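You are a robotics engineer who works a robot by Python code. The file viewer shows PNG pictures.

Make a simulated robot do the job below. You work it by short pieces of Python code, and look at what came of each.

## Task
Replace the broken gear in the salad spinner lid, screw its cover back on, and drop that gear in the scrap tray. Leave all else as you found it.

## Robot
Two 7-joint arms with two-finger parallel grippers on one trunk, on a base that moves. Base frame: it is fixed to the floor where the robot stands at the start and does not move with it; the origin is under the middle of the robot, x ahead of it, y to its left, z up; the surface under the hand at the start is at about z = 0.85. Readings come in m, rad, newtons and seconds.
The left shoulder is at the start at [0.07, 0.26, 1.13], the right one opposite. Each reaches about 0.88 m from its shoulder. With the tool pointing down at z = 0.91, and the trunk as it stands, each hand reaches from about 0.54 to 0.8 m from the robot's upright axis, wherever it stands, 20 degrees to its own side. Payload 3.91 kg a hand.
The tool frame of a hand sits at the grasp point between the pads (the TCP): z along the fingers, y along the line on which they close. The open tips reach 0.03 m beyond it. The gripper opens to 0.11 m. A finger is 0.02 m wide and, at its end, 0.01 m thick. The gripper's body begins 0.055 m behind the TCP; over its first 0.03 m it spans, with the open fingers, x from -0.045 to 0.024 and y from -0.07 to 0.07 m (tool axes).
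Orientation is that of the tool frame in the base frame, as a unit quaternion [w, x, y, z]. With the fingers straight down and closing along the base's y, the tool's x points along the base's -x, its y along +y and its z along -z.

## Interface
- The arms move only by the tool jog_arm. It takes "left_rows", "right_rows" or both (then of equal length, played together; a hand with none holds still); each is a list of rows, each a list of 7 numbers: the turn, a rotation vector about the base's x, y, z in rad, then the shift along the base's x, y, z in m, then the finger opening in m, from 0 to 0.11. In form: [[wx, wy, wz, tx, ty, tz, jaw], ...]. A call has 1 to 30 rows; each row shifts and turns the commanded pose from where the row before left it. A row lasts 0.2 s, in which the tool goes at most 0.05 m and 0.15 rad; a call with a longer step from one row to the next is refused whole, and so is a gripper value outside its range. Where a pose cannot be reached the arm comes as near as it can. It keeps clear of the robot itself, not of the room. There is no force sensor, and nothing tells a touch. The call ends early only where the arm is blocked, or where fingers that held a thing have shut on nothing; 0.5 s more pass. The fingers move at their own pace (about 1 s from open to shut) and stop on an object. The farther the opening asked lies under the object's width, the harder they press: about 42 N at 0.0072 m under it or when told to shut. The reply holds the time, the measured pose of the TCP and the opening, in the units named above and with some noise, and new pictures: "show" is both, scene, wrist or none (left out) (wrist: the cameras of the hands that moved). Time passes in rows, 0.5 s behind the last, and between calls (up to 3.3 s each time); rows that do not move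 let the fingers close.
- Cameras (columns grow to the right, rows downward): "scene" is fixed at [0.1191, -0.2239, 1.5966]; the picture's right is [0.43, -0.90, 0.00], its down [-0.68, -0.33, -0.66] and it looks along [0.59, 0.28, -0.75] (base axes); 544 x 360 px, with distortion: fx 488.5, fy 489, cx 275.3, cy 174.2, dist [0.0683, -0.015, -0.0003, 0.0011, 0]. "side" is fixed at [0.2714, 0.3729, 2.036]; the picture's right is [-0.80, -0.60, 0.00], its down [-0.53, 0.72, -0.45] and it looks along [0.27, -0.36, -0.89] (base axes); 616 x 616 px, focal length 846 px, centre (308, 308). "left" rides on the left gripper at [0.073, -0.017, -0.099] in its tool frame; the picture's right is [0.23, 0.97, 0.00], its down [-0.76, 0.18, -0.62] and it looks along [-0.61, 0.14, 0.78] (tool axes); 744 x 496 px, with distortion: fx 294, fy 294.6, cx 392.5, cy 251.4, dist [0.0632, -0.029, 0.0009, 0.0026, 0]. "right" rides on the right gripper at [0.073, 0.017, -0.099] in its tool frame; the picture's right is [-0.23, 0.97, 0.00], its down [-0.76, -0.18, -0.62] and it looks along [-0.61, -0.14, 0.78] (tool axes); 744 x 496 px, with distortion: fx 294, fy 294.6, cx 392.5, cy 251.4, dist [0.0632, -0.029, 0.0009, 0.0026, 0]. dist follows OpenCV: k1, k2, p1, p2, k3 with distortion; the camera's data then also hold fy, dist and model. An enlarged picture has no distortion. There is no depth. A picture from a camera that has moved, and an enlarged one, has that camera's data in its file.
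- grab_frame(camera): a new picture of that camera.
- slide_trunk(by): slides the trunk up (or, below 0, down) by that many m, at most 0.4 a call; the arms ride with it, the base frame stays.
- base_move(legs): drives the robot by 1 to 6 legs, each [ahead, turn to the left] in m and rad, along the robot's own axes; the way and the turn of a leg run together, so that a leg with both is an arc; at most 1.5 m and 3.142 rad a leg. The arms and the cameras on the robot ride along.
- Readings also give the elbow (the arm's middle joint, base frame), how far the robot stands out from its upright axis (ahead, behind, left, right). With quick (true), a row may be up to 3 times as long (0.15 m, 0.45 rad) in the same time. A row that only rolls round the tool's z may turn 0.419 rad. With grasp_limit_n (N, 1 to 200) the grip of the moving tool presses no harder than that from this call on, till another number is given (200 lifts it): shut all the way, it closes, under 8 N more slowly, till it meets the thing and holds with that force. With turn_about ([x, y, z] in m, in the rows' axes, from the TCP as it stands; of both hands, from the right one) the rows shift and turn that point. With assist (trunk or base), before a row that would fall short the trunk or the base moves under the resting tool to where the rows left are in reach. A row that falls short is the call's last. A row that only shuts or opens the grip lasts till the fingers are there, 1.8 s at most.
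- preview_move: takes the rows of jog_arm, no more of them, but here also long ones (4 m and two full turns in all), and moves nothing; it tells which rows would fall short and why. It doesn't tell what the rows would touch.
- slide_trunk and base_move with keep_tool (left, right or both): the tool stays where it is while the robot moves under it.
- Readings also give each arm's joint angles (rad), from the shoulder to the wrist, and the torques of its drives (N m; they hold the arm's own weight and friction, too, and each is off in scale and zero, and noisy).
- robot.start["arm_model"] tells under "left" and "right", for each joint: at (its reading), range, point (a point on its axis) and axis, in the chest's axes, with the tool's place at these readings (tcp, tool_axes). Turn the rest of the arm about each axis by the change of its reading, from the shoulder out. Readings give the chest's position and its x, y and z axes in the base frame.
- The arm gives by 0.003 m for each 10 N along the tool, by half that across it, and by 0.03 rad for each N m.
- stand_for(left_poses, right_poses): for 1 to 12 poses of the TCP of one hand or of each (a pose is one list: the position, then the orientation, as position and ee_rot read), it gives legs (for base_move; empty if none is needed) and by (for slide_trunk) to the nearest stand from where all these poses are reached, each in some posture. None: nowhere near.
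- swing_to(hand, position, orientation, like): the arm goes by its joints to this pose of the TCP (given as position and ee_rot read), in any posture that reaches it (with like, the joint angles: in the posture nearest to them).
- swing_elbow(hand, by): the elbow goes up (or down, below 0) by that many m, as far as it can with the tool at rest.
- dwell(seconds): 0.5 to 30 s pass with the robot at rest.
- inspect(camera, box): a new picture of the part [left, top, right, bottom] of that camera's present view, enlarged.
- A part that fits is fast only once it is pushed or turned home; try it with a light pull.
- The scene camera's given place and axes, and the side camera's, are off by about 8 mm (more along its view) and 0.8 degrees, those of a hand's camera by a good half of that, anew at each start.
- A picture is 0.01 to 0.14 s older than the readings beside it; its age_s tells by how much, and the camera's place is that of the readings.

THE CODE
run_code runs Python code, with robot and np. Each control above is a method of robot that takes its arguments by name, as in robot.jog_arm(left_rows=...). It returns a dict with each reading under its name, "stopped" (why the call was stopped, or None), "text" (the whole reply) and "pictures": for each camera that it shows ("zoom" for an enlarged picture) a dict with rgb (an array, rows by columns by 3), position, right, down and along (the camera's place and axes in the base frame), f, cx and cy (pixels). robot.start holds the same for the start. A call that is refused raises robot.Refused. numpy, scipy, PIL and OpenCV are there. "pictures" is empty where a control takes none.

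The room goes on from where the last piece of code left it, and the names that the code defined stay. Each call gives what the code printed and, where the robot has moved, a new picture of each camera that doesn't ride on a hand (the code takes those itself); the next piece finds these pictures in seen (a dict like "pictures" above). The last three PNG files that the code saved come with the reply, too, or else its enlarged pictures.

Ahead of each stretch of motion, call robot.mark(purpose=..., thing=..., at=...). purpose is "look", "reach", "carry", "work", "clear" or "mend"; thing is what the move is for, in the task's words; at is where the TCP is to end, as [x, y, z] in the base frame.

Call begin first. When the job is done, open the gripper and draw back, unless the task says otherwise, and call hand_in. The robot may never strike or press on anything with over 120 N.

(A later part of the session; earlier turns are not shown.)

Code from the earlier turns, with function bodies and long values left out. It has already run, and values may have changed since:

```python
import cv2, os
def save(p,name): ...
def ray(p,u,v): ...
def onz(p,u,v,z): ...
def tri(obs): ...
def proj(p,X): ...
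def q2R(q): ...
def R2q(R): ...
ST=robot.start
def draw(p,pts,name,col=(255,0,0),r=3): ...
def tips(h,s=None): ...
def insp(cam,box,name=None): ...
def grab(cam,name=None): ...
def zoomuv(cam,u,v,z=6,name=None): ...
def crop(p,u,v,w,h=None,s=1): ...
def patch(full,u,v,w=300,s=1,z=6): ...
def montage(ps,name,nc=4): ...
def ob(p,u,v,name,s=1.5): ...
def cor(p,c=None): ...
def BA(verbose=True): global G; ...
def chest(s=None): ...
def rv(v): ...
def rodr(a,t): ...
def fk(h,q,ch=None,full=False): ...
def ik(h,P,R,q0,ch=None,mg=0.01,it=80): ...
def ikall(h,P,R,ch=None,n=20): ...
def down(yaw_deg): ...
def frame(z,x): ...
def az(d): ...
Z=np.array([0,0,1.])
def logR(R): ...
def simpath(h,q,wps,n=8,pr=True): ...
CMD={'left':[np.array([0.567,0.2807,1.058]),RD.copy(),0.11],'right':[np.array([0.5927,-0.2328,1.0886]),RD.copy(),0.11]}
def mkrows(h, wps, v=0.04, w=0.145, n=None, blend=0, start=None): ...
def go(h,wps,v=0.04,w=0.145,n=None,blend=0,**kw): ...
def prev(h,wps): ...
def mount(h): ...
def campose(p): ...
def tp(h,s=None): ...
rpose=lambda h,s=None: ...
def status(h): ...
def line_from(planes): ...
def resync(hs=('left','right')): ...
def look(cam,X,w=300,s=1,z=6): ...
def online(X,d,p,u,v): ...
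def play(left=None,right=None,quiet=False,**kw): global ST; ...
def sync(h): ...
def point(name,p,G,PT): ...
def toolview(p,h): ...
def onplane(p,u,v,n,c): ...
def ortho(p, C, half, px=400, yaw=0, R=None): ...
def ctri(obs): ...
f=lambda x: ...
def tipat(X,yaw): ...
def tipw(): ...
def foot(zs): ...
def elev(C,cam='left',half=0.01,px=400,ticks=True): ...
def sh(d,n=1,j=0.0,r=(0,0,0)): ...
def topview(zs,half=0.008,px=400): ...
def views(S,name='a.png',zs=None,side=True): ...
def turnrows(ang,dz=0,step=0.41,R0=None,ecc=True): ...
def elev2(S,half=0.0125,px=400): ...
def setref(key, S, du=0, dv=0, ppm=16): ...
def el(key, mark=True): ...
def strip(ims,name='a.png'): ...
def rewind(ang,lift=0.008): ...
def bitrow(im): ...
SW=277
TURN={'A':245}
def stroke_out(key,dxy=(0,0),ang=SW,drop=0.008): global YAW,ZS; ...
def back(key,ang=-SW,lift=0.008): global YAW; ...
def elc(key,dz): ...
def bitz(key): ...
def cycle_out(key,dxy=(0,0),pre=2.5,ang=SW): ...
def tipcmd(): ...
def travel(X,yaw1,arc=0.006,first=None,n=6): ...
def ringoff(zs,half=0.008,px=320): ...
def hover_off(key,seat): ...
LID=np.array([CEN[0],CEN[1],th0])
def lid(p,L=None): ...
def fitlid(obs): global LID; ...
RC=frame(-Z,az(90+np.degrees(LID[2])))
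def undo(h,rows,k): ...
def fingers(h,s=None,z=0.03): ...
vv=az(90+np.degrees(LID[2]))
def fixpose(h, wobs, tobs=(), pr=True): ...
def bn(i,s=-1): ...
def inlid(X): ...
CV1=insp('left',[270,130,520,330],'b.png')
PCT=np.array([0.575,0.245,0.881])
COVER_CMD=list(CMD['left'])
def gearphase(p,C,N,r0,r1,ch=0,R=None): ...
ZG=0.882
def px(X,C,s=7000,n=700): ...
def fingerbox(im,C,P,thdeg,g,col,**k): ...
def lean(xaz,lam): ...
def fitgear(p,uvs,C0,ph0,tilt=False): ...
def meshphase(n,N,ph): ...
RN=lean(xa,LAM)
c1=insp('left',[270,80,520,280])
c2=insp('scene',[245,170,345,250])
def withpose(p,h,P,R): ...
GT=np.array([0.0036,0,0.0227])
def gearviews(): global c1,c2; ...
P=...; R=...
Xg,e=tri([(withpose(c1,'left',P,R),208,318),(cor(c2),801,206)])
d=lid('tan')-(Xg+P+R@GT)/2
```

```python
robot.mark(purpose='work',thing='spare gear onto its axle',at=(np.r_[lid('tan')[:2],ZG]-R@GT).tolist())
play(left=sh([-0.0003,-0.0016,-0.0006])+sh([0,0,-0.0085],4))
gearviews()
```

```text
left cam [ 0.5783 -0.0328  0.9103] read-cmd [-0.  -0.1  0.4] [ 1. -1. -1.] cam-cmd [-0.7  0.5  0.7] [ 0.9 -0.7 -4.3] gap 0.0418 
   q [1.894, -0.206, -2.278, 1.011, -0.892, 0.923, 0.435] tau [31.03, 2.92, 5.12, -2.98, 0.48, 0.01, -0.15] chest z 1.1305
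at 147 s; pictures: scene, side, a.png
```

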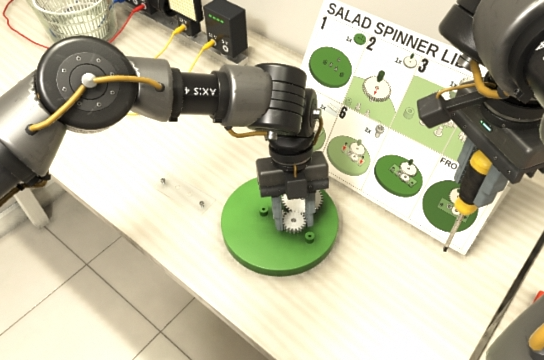

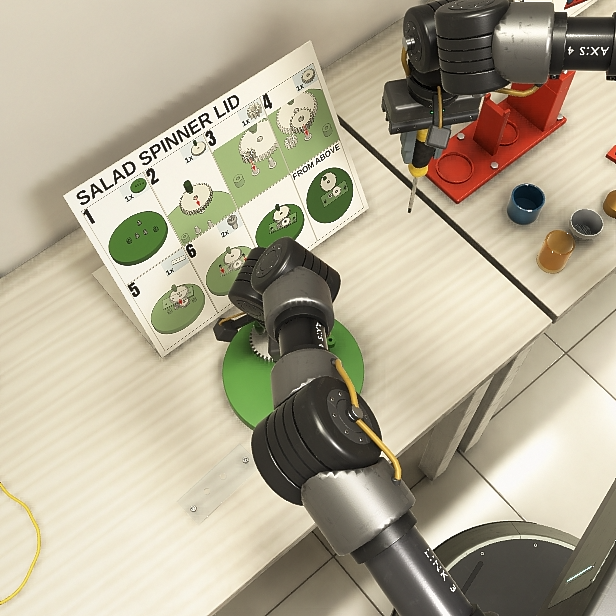

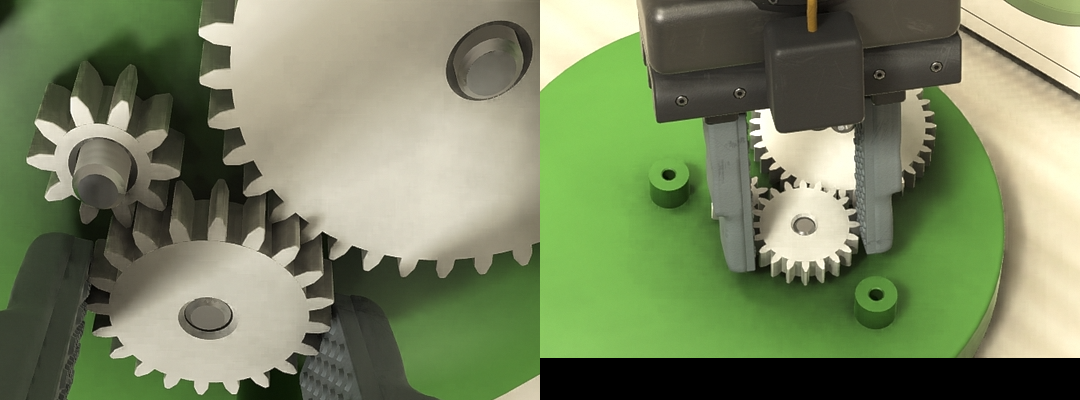

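```python
play(left=sh([0,0,-0.006],3)+[[0]*6+[0.05]])
gearviews()
```

```text
left cam [ 0.5784 -0.0323  0.9048] read-cmd [-0.   1.1  2.4] [ 1. -1. -1.] cam-cmd [-0.5  0.9  1.2] [-0.8  0.5 -4.1] gap 0.0502 
   q [1.885, -0.206, -2.278, 1.011, -0.89, 0.915, 0.435] tau [31.44, 2.16, 5.07, -2.37, 0.37, 0.16, -0.15] chest z 1.1306
at 148 s; pictures: scene, side, a.png
```

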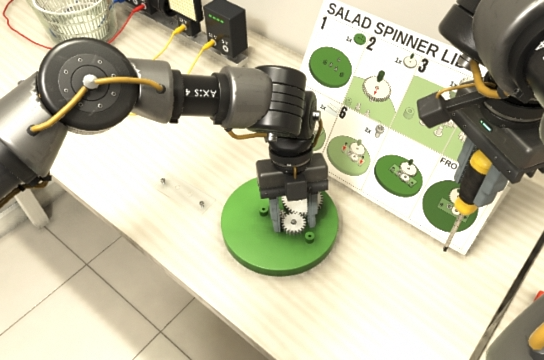

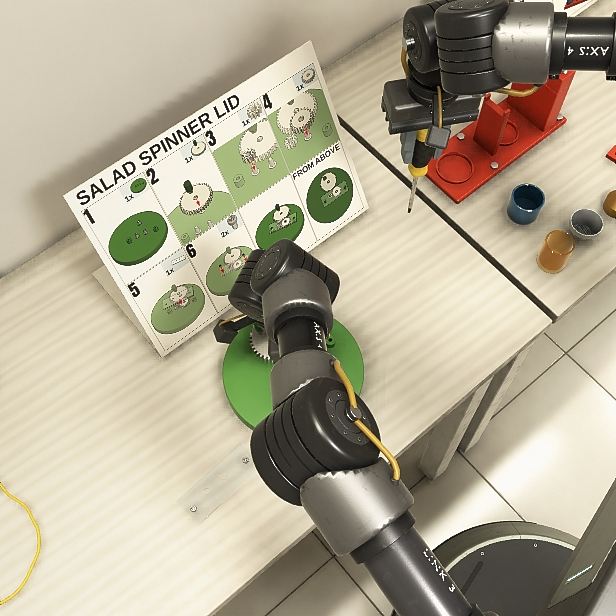

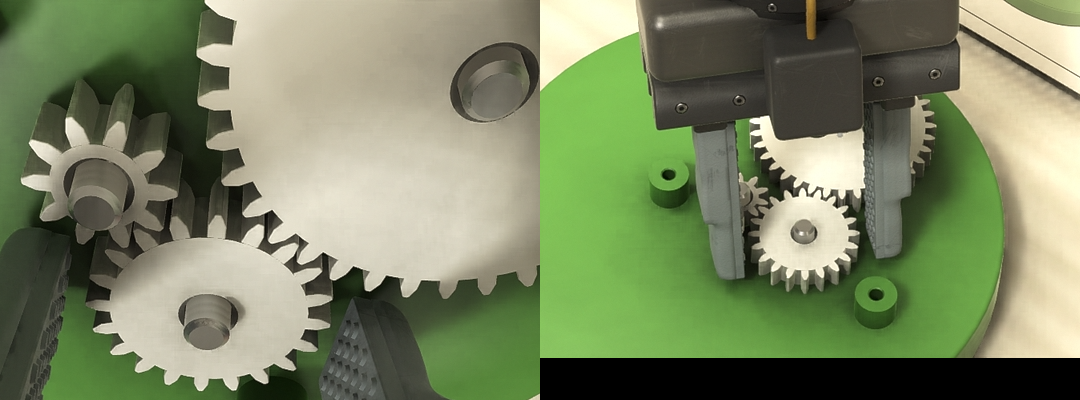

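```python
PCV=COVER_CMD[0].copy()
robot.mark(purpose='reach',thing='cover',at=PCV.tolist())
wps=[(CMD['left'][0]+[0,0,0.03],RN,0.05,0.015),(CMD['left'][0]+[0,0.04,0.055],lean(42,14),0.054),(PCV+[0,-0.01,0.055],RC,0.056),(PCV+[0,0,0.008],RC,0.056,0.02),(PCV,RC,0.056,0.005)]
go('left',wps,blend=0.8)
CV4=insp('left',[270,130,520,330]);CV4s=look('scene',PCT+[0,-0.05,-0.025],500,1,5)
strip([CV4['rgb'][80:420,180:560],crop(CV4s,250,250,500,340)['rgb']],'a.png')
gs=look('side',lid([0.02,-0.02,0.882]),616,1,5.5);save(gs,'b.png')
```

```text
left cam [0.5737 0.2442 0.8829] read-cmd [0.  0.1 2.3] [ 0.  6. -1.] cam-cmd [-1.3 -0.8  4.1] [ 1.8  3.3 -3. ] gap 0.0539 
   q [1.929, 0.426, -2.196, 1.581, -1.101, 0.323, 0.956] tau [30.24, -0.29, 6.73, -0.35, 0.1, -0.28, -0.18] chest z 1.1287
at 151 s; pictures: scene, side, a.png, b.png
```

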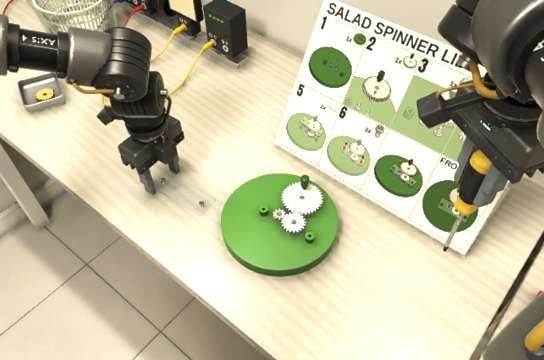

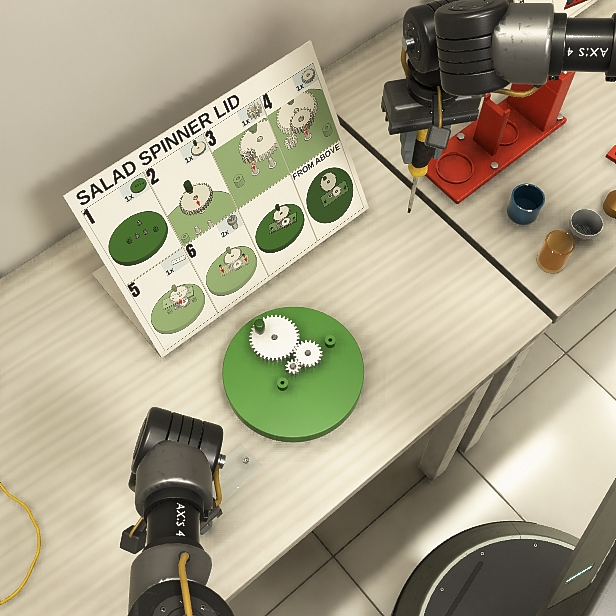

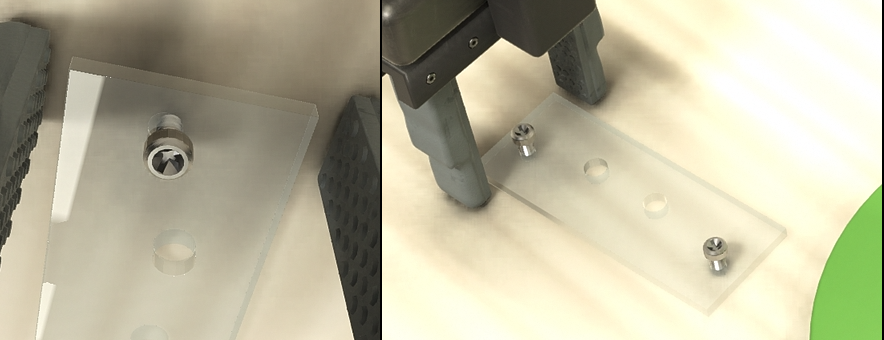

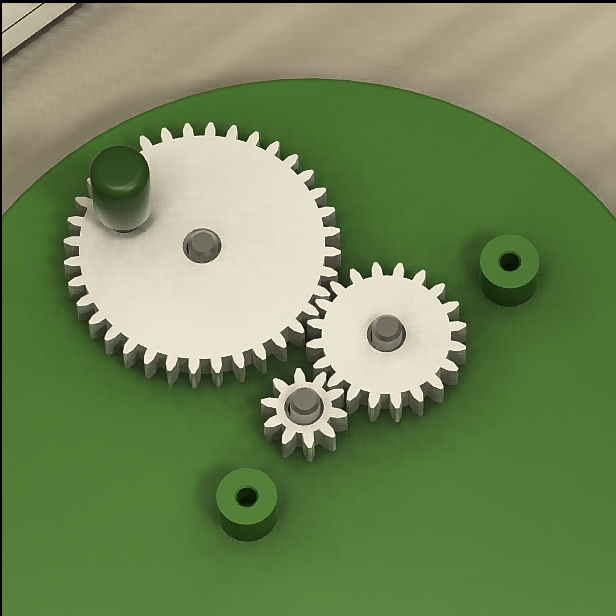

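```python
play(left=sh([0,-0.0005,-0.002],1,0.054)+[[0]*6+[0.0]])
CV5=insp('left',[270,130,520,330])
assert 0.044<ST['left_finger_gap']<0.047
robot.mark(purpose='carry',thing='cover with its screws onto the posts',at=lid([-0.004,0.0325,0.913]).tolist())
play(left=sh([0,0,0.009],3))
CV6=insp('left',[270,130,520,330]);CV6s=look('scene',PCT+[0,-0.05,-0.025],500,1,5)
strip([CV5['rgb'][80:480,200:540],CV6['rgb'][80:480,200:540],crop(CV6s,250,250,500,340)['rgb']],'a.png')
```

```text
left cam [0.5762 0.2444 0.8792] read-cmd [ 1.3 -1.3  3.3] [ 0.  6. -1.] cam-cmd [ 1.2 -0.1  2.4] [ 2.5  6.7 -4.4] gap 0.0455 
   q [1.925, 0.422, -2.196, 1.574, -1.1, 0.325, 0.955] tau [29.04, -0.96, 6.82, -0.27, -0.05, -0.06, -0.15] chest z 1.1287
left cam [0.5741 0.2453 0.8861] read-cmd [1.6 0.4 1.4] [ 2.  4. -1.] cam-cmd [-0.9  0.8  0.3] [ 2.8  4.3 -4.1] gap 0.0455 
   q [1.937, 0.426, -2.192, 1.576, -1.11, 0.333, 0.951] tau [30.55, -0.45, 7.21, -0.36, -0.07, 0.01, -0.1] chest z 1.1287
at 153 s; pictures: scene, side, a.png
```

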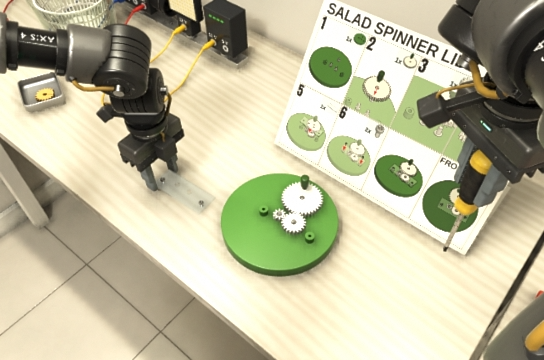

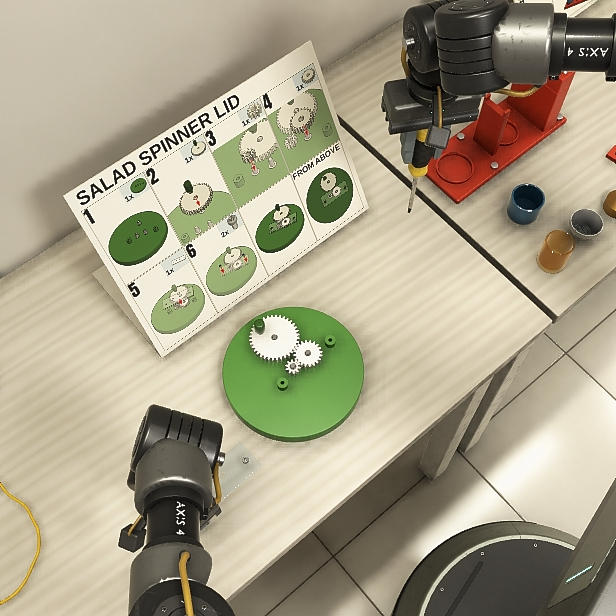

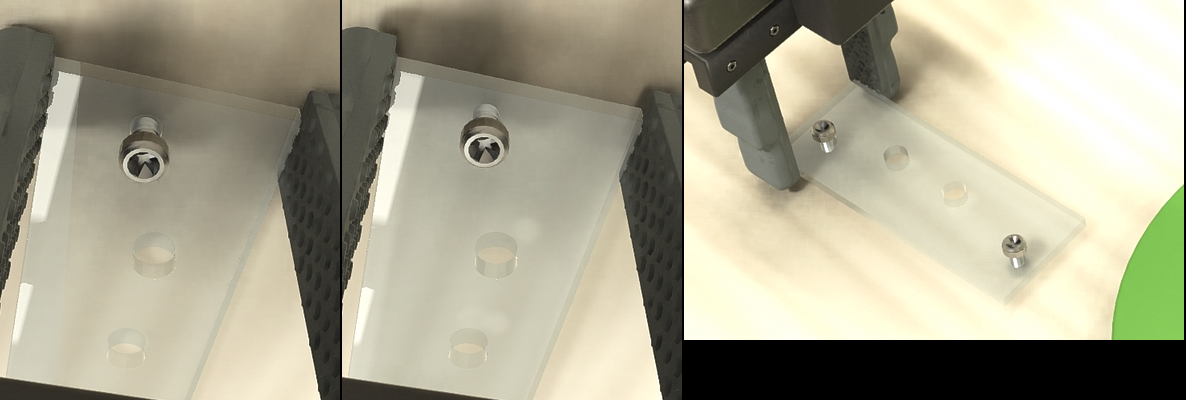

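```python
q=toolview(CV6,'left')
HS=(onz(q,354,342,0.026)+onz(q,354,329,0.030))/2;HT=(onz(q,326,435,0.026)+onz(q,326,423,0.030))/2;print(HS,HT,np.linalg.norm(HS-HT),np.degrees(np.arctan2(*(HS-HT)[[1,0]])))
q=toolview(CV1,'left');a=onz(q,356,337,0.0262);b=onz(q,330,431,0.0262);print('first grip',a,b,np.degrees(np.arctan2(*(a-b)[[1,0]])))
RC2=rv([0.001,0.001,0.002])@frame(-Z,az(90+np.degrees(LID[2])))
PC2=np.r_[lid('small')[:2],0.885]-RC2@HS;print(PC2,inlid(PC2))
wps=[(CMD['left'][0]+[0,0,0.04],None,0,0.02),(CMD['left'][0]+[0,-0.03,0.058],None,0),(PC2+[0,0.005,0.03],RC2,0),(PC2+[0.0007,0.0005,0.008],RC2,0,0.01)]
go('left',wps,v=0.03,blend=0.7)
def covviews():
    global c1,c2
    c1=insp('left',[330,180,480,325]);c2=insp('scene',[238,180,328,250])
    c1=crop(c1,350,250,400,500);c2=crop(c2,272,179,544,358,1.39);c2=dict(c2);c2['cx']+=402;strip([c1['rgb'],c2['rgb']])
covviews()
```

```text
[-0.0343  0.0038  0.028 ] [-0.0647  0.0036  0.028 ] 0.030424950749217784 0.42675270178482383
first grip [-0.0331  0.004   0.0262] [-0.0632  0.0044  0.0262] -0.6224302984782046
[0.5816 0.0305 0.913 ] [-0.0039  0.0343  0.913 ]
left cam [0.5793 0.0318 0.9227] read-cmd [-2.3  1.3  2. ] [ 1.  3. -4.] cam-cmd [-3.   0.8  1.7] [ 2.1  3.9 -5.6] gap 0.0455 
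   q [1.934, -0.052, -2.082, 1.279, -1.164, 0.501, 1.168] tau [31.3, 3.08, 6.56, -1.25, 0.07, -0.07, -0.14] chest z 1.1292
at 156 s; pictures: scene, side, a.png
```

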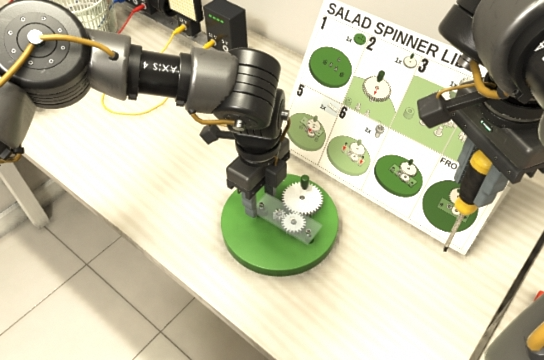

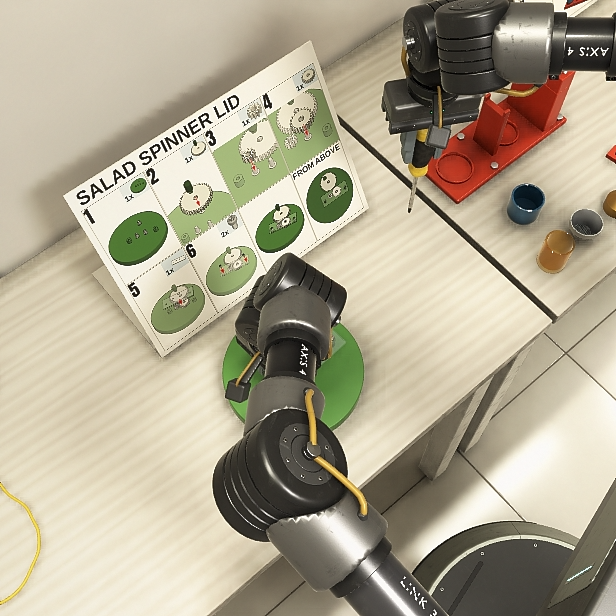

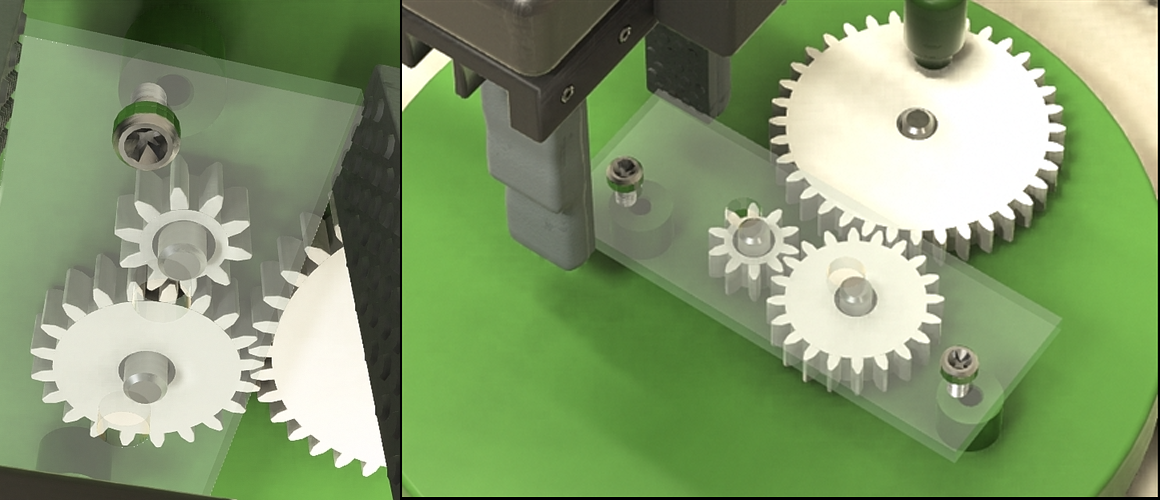

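```python
def covoff(wl,bl,sA,sB,hA,hB):
    P,R=fixpose('left',[(c1,*wl[0],lid('small')),(c1,*wl[1],lid('tan'))]+([(c1,*wl[2],lid('pA'))] if len(wl)>2 else []),[(c2,*bl[0],bn(0)),(c2,*bl[1],bn(1))])
    print('P',P,'small hole',(P+R@HS-lid('small'))*1e3,'tan hole',(P+R@HT-lid('tan'))*1e3)
    zt_=P[2]-0.0218
    a=onz(cor(c2),*sA,zt_)-onz(cor(c2),*hA,0.883);b=onz(cor(c2),*sB,zt_)-onz(cor(c2),*hB,0.883);print('A',a*1e3,'B',b*1e3);return P,R
P,R=covoff([(179,264),(144,388),(173,90)],[(568,95),(626,35)],(626,169),(961,358),(640,209),(970,398))
```

```text
offset [-0.3 -0.3  0.3 -0.1  0.3  0.8] res 1.2
P [0.579  0.0315 0.9231] small hole [-2.8706  1.1235  8.4703] tan hole [-3.2501  1.1202  8.5094]
A [-2.1773  2.0114 18.2501] B [-1.8046  2.2467 18.2501]
at 156 s; pictures: none, as the robot has not moved
```

```python
play(left=sh([0.0026,-0.0014,-0.0015],1,r=(-0.001,-0.003,0.004))+sh([0,0,-0.002]))
covviews()
```

```text
left cam [0.5827 0.0296 0.9191] read-cmd [-0.3  0.2  2.5] [-0. -4.  0.] cam-cmd [-2.1  0.1  1.6] [-1.  -4.2 -1.6] gap 0.0455 
   q [1.925, -0.058, -2.084, 1.265, -1.159, 0.489, 1.173] tau [31.53, 2.7, 6.69, -1.36, 0.2, -0.13, -0.14] chest z 1.1292
at 157 s; pictures: scene, side, a.png
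```

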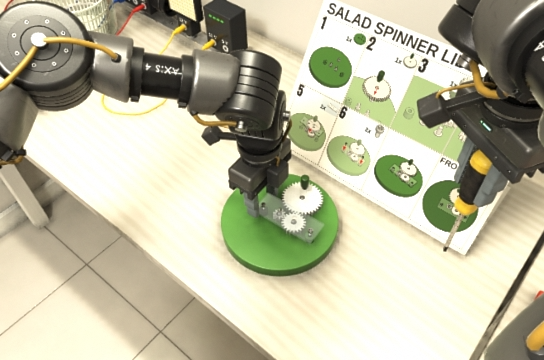

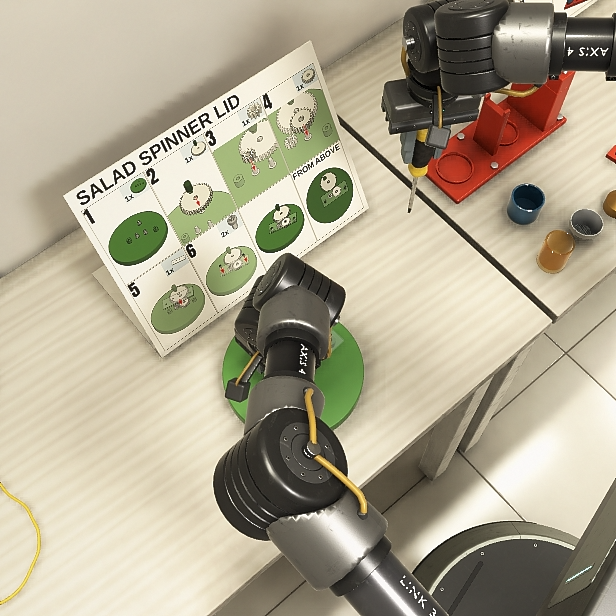

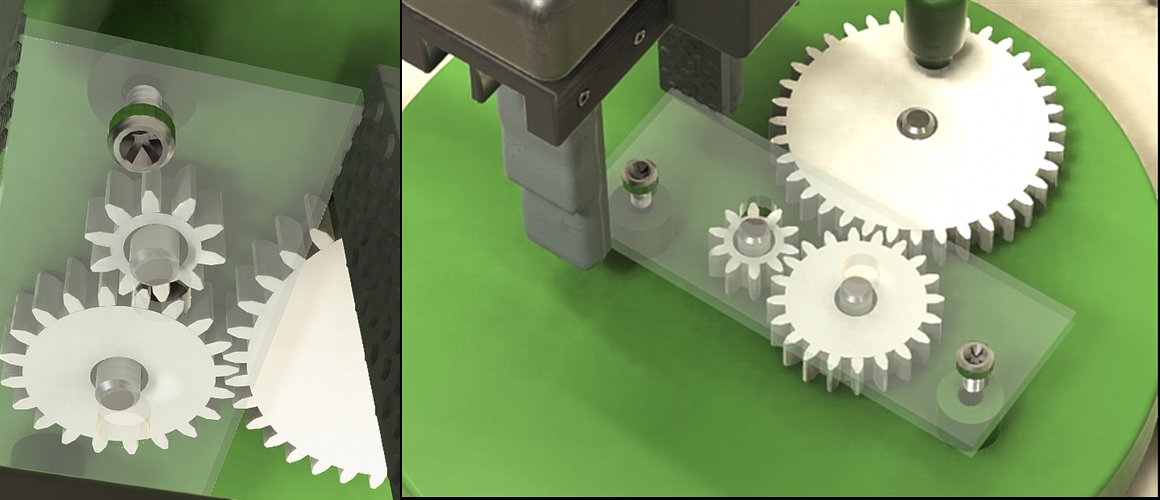

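```python
P,R=covoff([(151,268),(116,396),(143,90)],[(584,100),(640,38)],(639,171),(976,354),(640,209),(970,398))
q=toolview(c1,'left');print(onz(q,123,424,0.026),onz(q,124,408,0.030),onz(q,161,302,0.026))
for zz in(0.8865,):print(onz(q,151,268,P[2]-zz),onz(q,116,396,P[2]-zz))
print('tan hole top',tri([(withpose(c1,'left',P,R),123,426),(cor(c2),861,266)])[0]-lid('tan'))
```

```text
offset [ 0.2  0.1 -0.1  0.1  0.3  1. ] res 1.1
P [0.5829 0.0297 0.919 ] small hole [ 1.6416 -0.8079  4.5633] tan hole [ 1.5043 -0.8538  4.6576]
A [ 1.2213  0.3259 14.2333] B [ 3.2232  0.4283 14.2333]
[-0.0637  0.0034  0.026 ] [-0.0641  0.0034  0.03  ] [-0.0349  0.0038  0.026 ]
[-0.0339  0.0018  0.0325] [-0.0641  0.0019  0.0325]
tan hole top [ 0.0017 -0.0003  0.0069]
at 157 s; pictures: none, as the robot has not moved
```

```python
play(left=sh([-0.0017,0.0004,-0.0008],1,r=(0,0,-0.002))+sh([0,0,-0.0025],2))
covviews()
```

```text
left cam [0.5814 0.0294 0.9162] read-cmd [-1.6  0.1  3.3] [ 1. -2.  2.] cam-cmd [-1.8 -0.5  2. ] [-0.9 -3.3 -0.5] gap 0.0455 
   q [1.92, -0.052, -2.08, 1.278, -1.155, 0.478, 1.178] tau [30.49, 2.79, 6.03, -1.28, 0.21, -0.21, -0.17] chest z 1.1292
at 158 s; pictures: scene, side, a.png
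```

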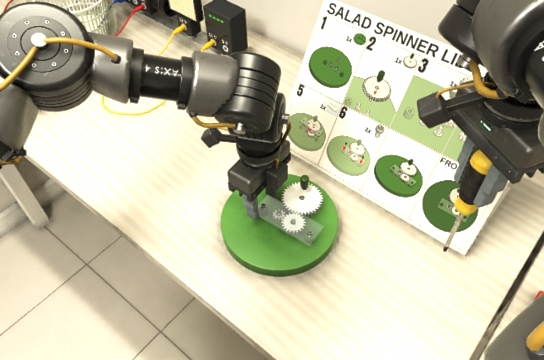

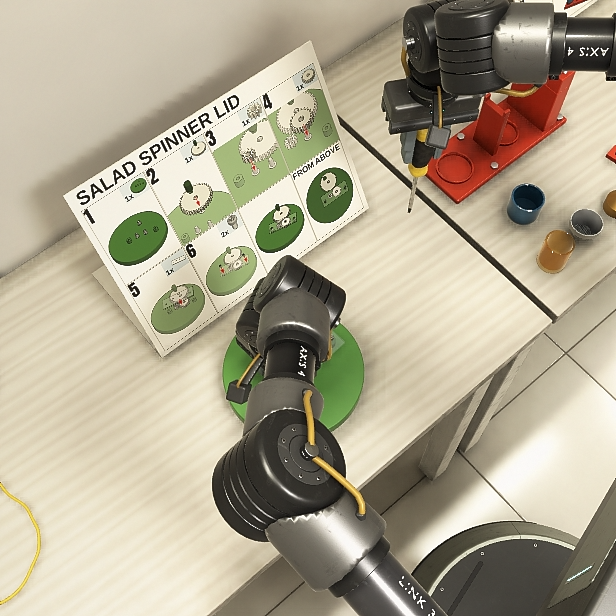

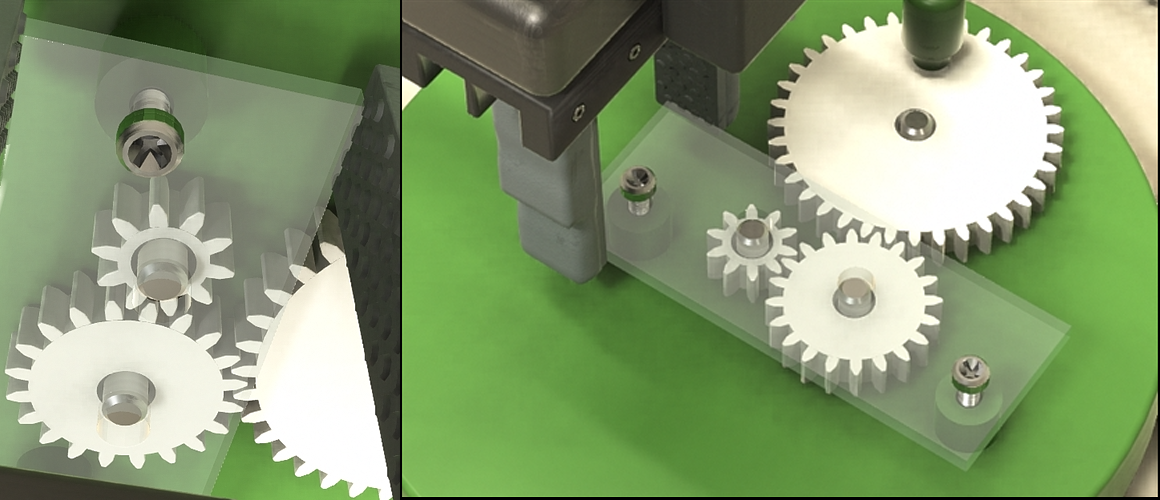

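```python
play(left=sh([0,0,-0.0033],3)+[[0]*6+[0.054]])
covviews()
```

```text
left cam [0.5816 0.0315 0.9117] read-cmd [-0.8  1.3  1.8] [-0. -4.  2.] cam-cmd [-1.6  1.6  0.8] [-1.7 -2.2 -1.7] gap 0.0544 
   q [1.913, -0.049, -2.082, 1.279, -1.152, 0.471, 1.18] tau [31.09, 3.02, 6.53, -0.9, 0.09, -0.18, -0.09] chest z 1.1292
at 159 s; pictures: scene, side, a.png
```

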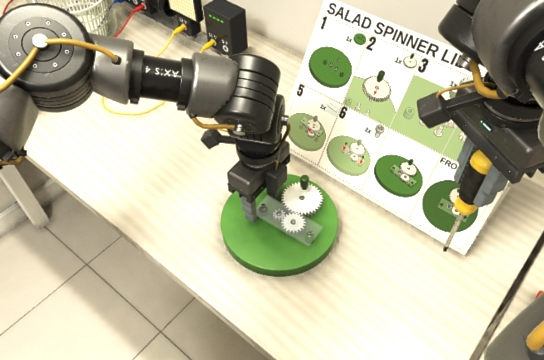

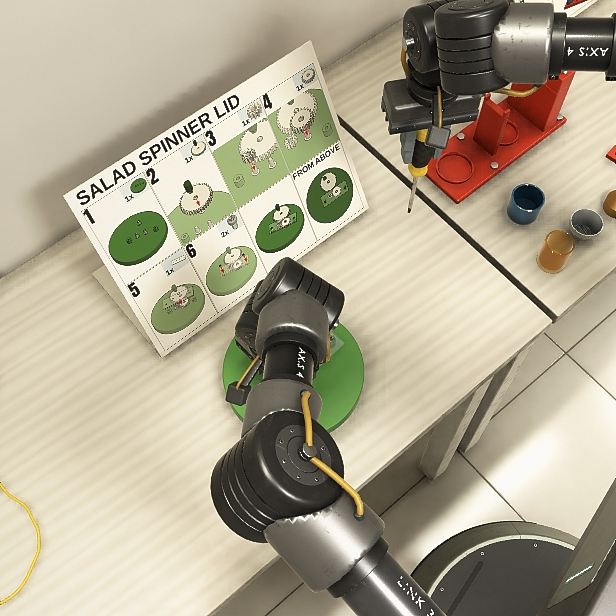

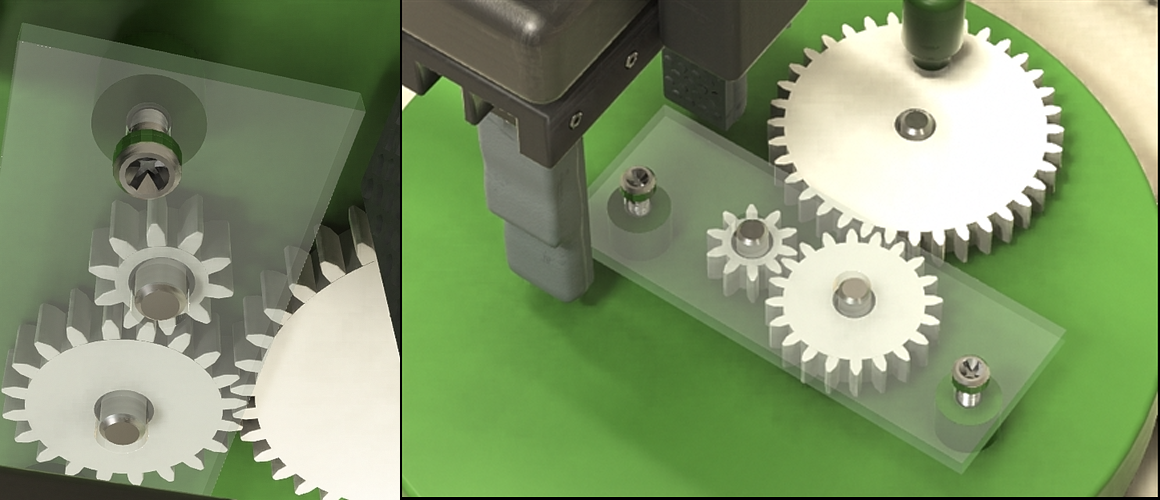

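```python
fitlid([(c2,751,229,'small'),(c2,853,287,'tan'),(c2,915,121,'big')])
LID[2]=np.radians(-9.6)
corner=np.array([LID[0],LID[1],0.870])+0.078*az(101)
t=np.radians(40);zS=az(-79)*np.cos(t)-Z*np.sin(t);RS=frame(zS,-Z);PS=corner-RS@np.array([0.01,0,0.03])
robot.mark(purpose='reach',thing='lid, to steady it',at=PS.tolist())
go('left',[(CMD['left'][0]+vv*0.02+[0,0,0.012],None,0.056,0.015),(PS+[0,0,0.012],RS,0.08),(PS+[0,0,-0.002],RS,0.08,0.004)],blend=0.6)
A1=lid('pA')+[0,0,0.0085];B1=lid('pB')+[0,0,0.0085]
ims=[]
for S in (A1,B1):
    for c in('side','scene'):ims.append(ortho(look(c,S,300,2),S+[0,0,0.0032],0.006,240))
setref('A',A1);setref('B',B1)
strip([np.vstack(ims[:2]),np.vstack(ims[2:]),el('A'),el('B')])
```

```text
lid moved [-0.1833  0.6709 -0.3153] res [ 0.   0.   0.3  0.  -0.3 -0. ]
left cam [0.5583 0.091  0.8998] read-cmd [-1.4  0.8  3.9] [ 2. -0. -6.] cam-cmd [-3.1  1.4  4.8] [ 3.5 -0.6 -5.4] gap 0.0788 
   q [1.538, 0.689, -1.733, 1.794, -0.559, 0.171, 1.335] tau [25.38, 0.03, 8.01, 2.19, 1.59, 0.05, -0.14] chest z 1.1305
at 162 s; pictures: scene, side, a.png
```

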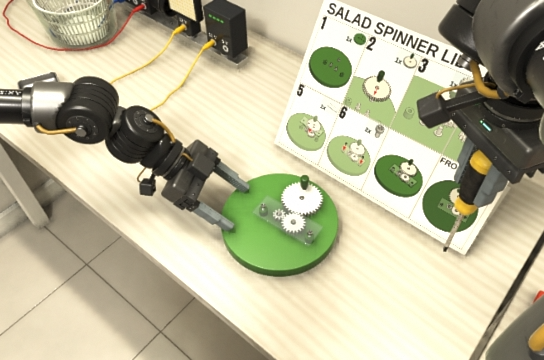

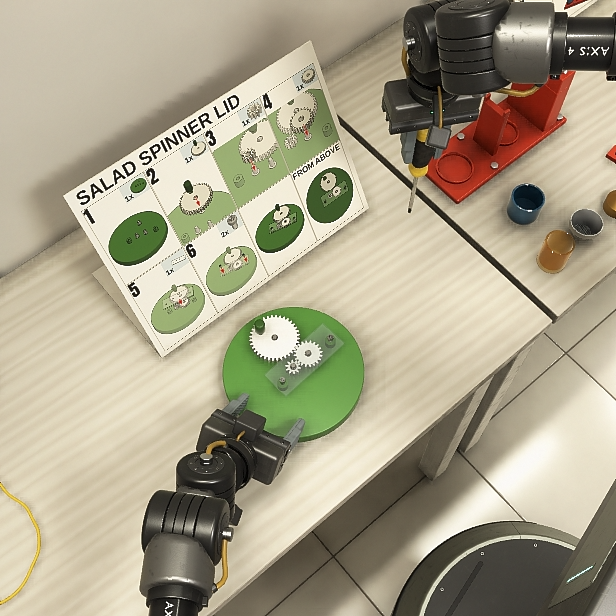

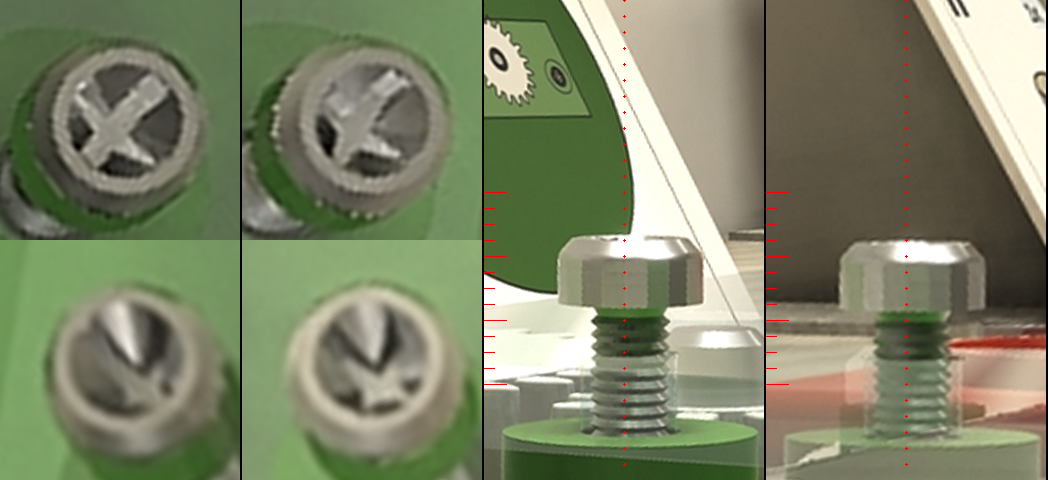

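```python
ZS=B1[2]+0.0032
P1,R1=tipat(B1+[0.001,0.001,0.0032+0.018],314)
r=prev('right',[(P1+[0,-0.02,0.025],R1),(P1,R1),(P1-[0,0,0.02],R1)]);assert 'every' in r['text']
robot.mark(purpose='reach',thing='right cover screw',at=tipat(B1,314)[0].tolist())
play(right=mkrows('right',[(P1+[0,-0.02,0.025],R1,0),(P1,R1,0,0.015)],v=0.035,blend=0.8),left=sh([0,0,-0.003],3,0.08),grasp_limit_n=200);YAW=314
setref('A',A1);setref('B',B1)
strip([el('A'),el('B'),topview(ZS,0.008,320),look('scene',B1+[0,0,0.006],300,3)['rgb']]);print(tipw()-B1)
```

```text
every row is in reach
left cam [0.5597 0.09   0.8984] read-cmd [0.4 1.3 7.1] [-10.  -2.  -7.] cam-cmd [-1.8  0.5  6.4] [-10.1  -0.8  -4.9] gap 0.0788 
   q [1.531, 0.693, -1.73, 1.789, -0.548, 0.176, 1.328] tau [22.5, 0.58, 6.04, 2.46, -0.11, -0.32, -0.19] chest z 1.1305
right cam [ 0.5572 -0.0634  1.0751] read-cmd [-3.4  5.3 -8.2] [-4. -0.  2.] cam-cmd [-2.8  4.9 -8.6] [-4.1 -1.9  1. ] gap 0.0287 
   q [2.321, -0.014, -2.231, 1.414, -1.033, 0.838, -2.508] tau [13.86, 5.82, 5.64, -6.61, 0.07, -0.15, 0.06] chest z 1.1305
[-0.0015  0.0052  0.0126]
at 165 s; pictures: scene, side, a.png
```

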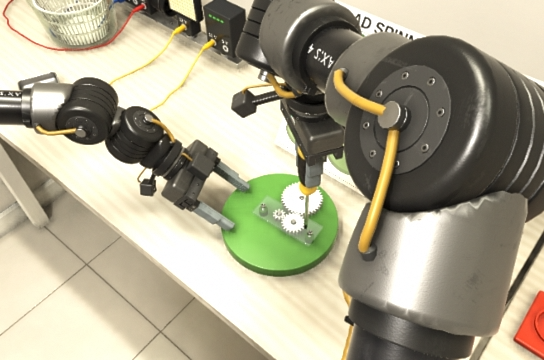

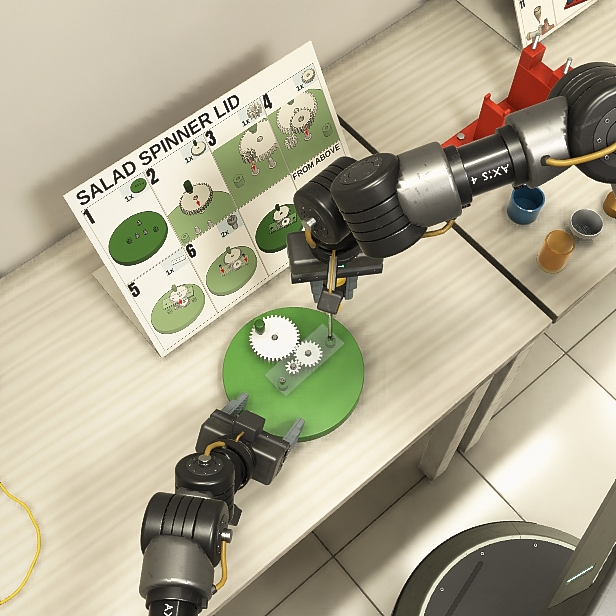

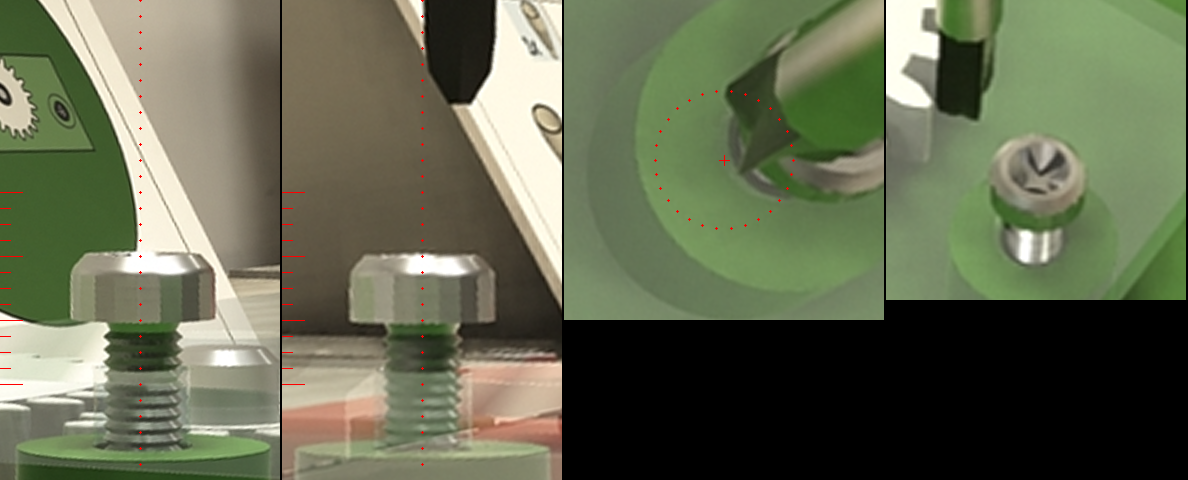

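```python
setref('A',A1,du=3,dv=-17);setref('B',B1,du=0,dv=-15)
CMD['right'][0]=CMD['right'][0]+[-0.002,0.0055,-0.008]
play(right=sh([0.0017,-0.0057,-0.004])+sh([0,0,-0.003]))
e,im=ringoff(ZS);print(e*1e3,bitz('B'))
strip([el('B'),im,topview(ZS,0.006,300),look('scene',B1+[0,0,0.006],300,3)['rgb']])
```

```text
right cam [ 0.5586 -0.0683  1.0685] read-cmd [-1.5  0.4 -1.2] [-2.  1.  2.] cam-cmd [-1.1  0.2 -0.2] [-4.2 -0.6  2.9] gap 0.0287 
   q [2.309, 0.0, -2.232, 1.429, -1.028, 0.819, -2.505] tau [14.67, 4.11, 5.62, -6.71, -0.05, -0.13, -0.03] chest z 1.1305
[ 2.0881 -1.2452] 8.75
at 165 s; pictures: scene, side, a.png
```

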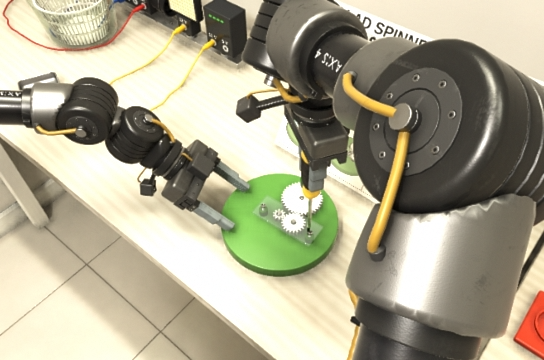

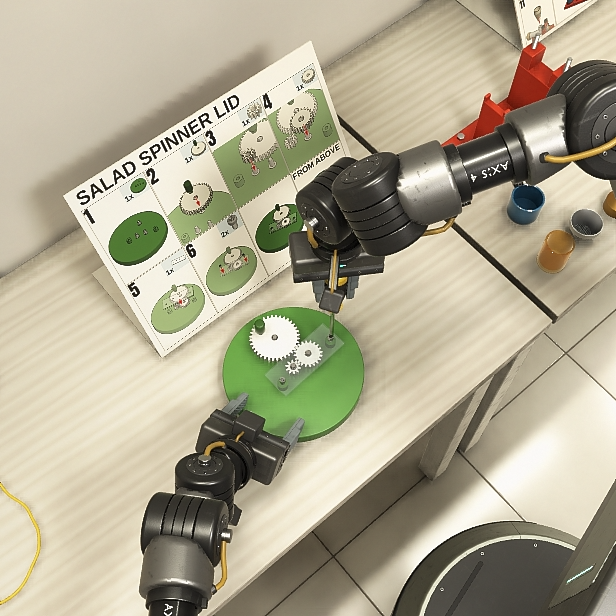

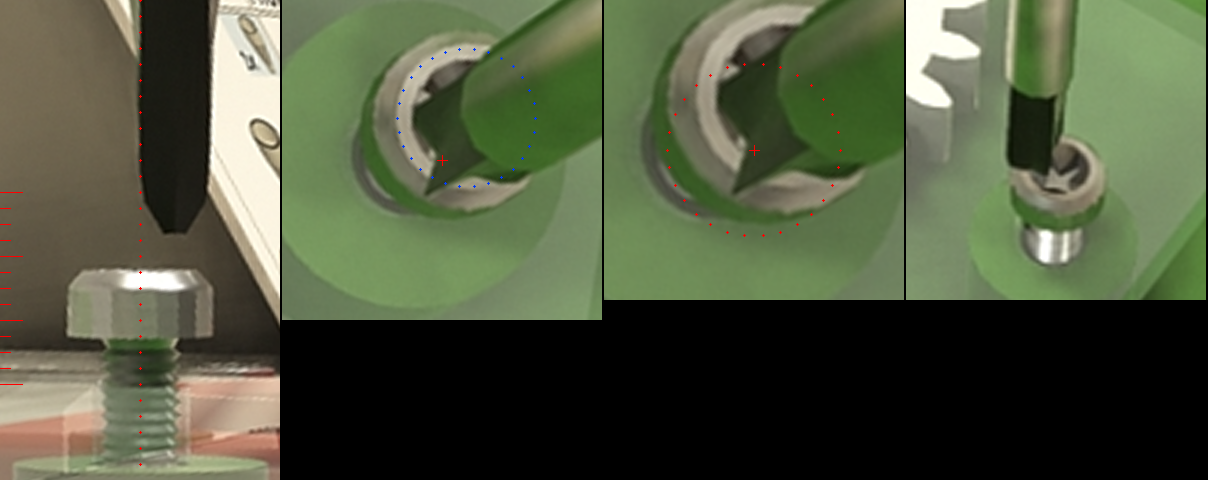

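```python
play(right=sh([0.0022,-0.0012,-0.0006])+sh([0,0,-0.0072],4),quiet=True);z=bitz('B');print(z,ST['right_joint torques'])
ims=[el('B')]
robot.mark(purpose='work',thing='right cover screw',at=(CMD['right'][0]-[0,0,0.003]).tolist())
if abs(z-3.25)<0.4:
    play(right=turnrows(np.radians(-277),-0.0005));YAW-=277;z=bitz('B');print(z);ims+=[el('B'),topview(ZS,0.006,300)]
strip(ims)
```

```text
3.1875 [12.56, 4.46, 5.3, -6.16, 0.05, -0.19, -0.02]
right cam [ 0.5609 -0.0714  1.0622] read-cmd [-1.7 -0.   2.2] [ -6.  -0. -11.] cam-cmd [-1.5 -0.2  1.8] [-2.1  0.4 -8.7] gap 0.0287 
   q [2.215, 0.037, -2.075, 1.372, -1.248, 0.723, 2.222] tau [13.53, 2.84, 6.05, -5.24, 0.01, -0.16, 0.08] chest z 1.129
2.5625
at 170 s; pictures: scene, side, a.png
```

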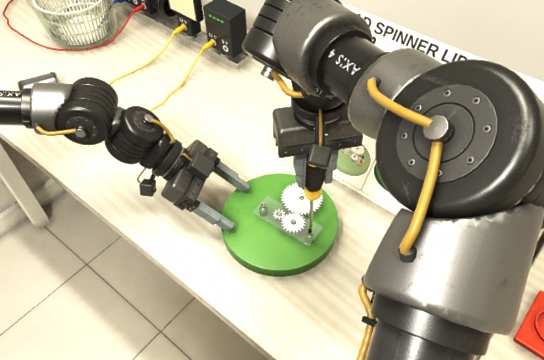

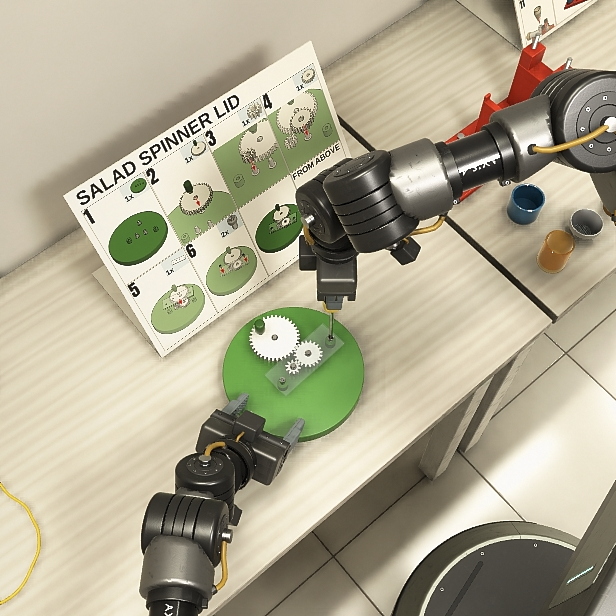

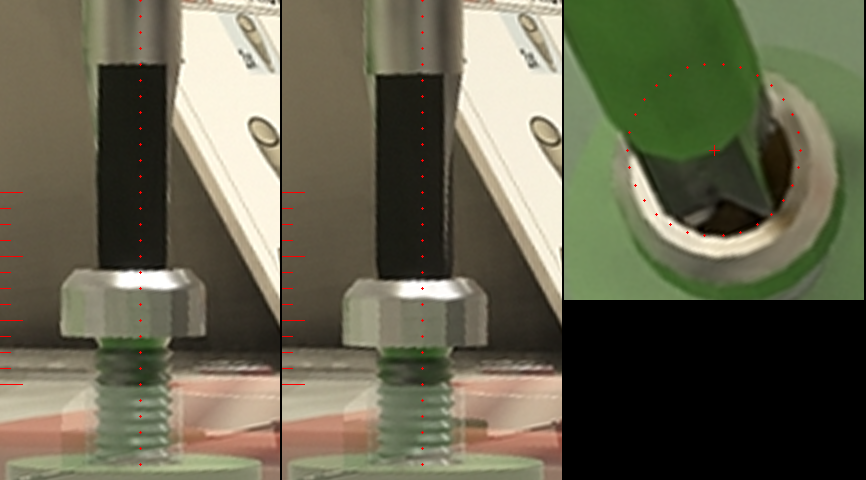

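```python
e,im=ringoff(tipw()[2]+0.0031);print('seated bias',e*1e3,tp('right')[1].T@np.r_[e,0]*1e3)
TURN['B']=270
def cycle_in(key,seat,ang=SW,pre=2.8,backang=SW):
    global YAW
    play(right=rewind(np.radians(backang),0.009),quiet=True);YAW+=backang
    z1,e,im=hover_off(key,seat)
    play(right=sh([0.75*e[0],0.75*e[1],-0.001])+sh([0,0,-(z1-seat+pre-1)*1e-3],2)+turnrows(np.radians(-ang),-0.0008*(ang-7)/360),quiet=True);YAW-=ang;TURN[key]+=ang-7
    z2=bitz(key);print(key,TURN[key],'seat %.2f hover %.2f now %.2f'%(seat,z1,z2),e*1e3,'tau',ST['right_joint torques'],'gap',ST['right_finger_gap'])
    return z2,cv2.resize(np.vstack([el(key),im[20:300,20:300]]),None,fx=0.75,fy=0.75,interpolation=cv2.INTER_AREA)
seat=z;ims=[]
for k in range(3):
    z2,im=cycle_in('B',seat);ims.append(im);dz=seat-z2;seat=z2
    if not 0.35<dz<0.85:break
strip(ims)
```

```text
seated bias [-0.4324 -0.303 ] [0.5278 0.0136 0.0008]
B 540 seat 2.56 hover 10.69 now 2.00 [-0.7598 -0.8438] tau [12.89, 2.32, 5.99, -5.49, 0.08, -0.21, -0.02] gap 0.0287
B 810 seat 2.00 hover 7.81 now 1.44 [ 0.0407 -1.0435] tau [13.61, 2.4, 5.63, -5.46, 0.25, -0.12, 0.01] gap 0.0287
B 1080 seat 1.44 hover 7.44 now 0.81 [-0.1583 -0.0428] tau [14.19, 2.22, 6.4, -4.49, 0.23, -0.25, -0.04] gap 0.0287
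at 191 s; pictures: scene, side, a.png
```

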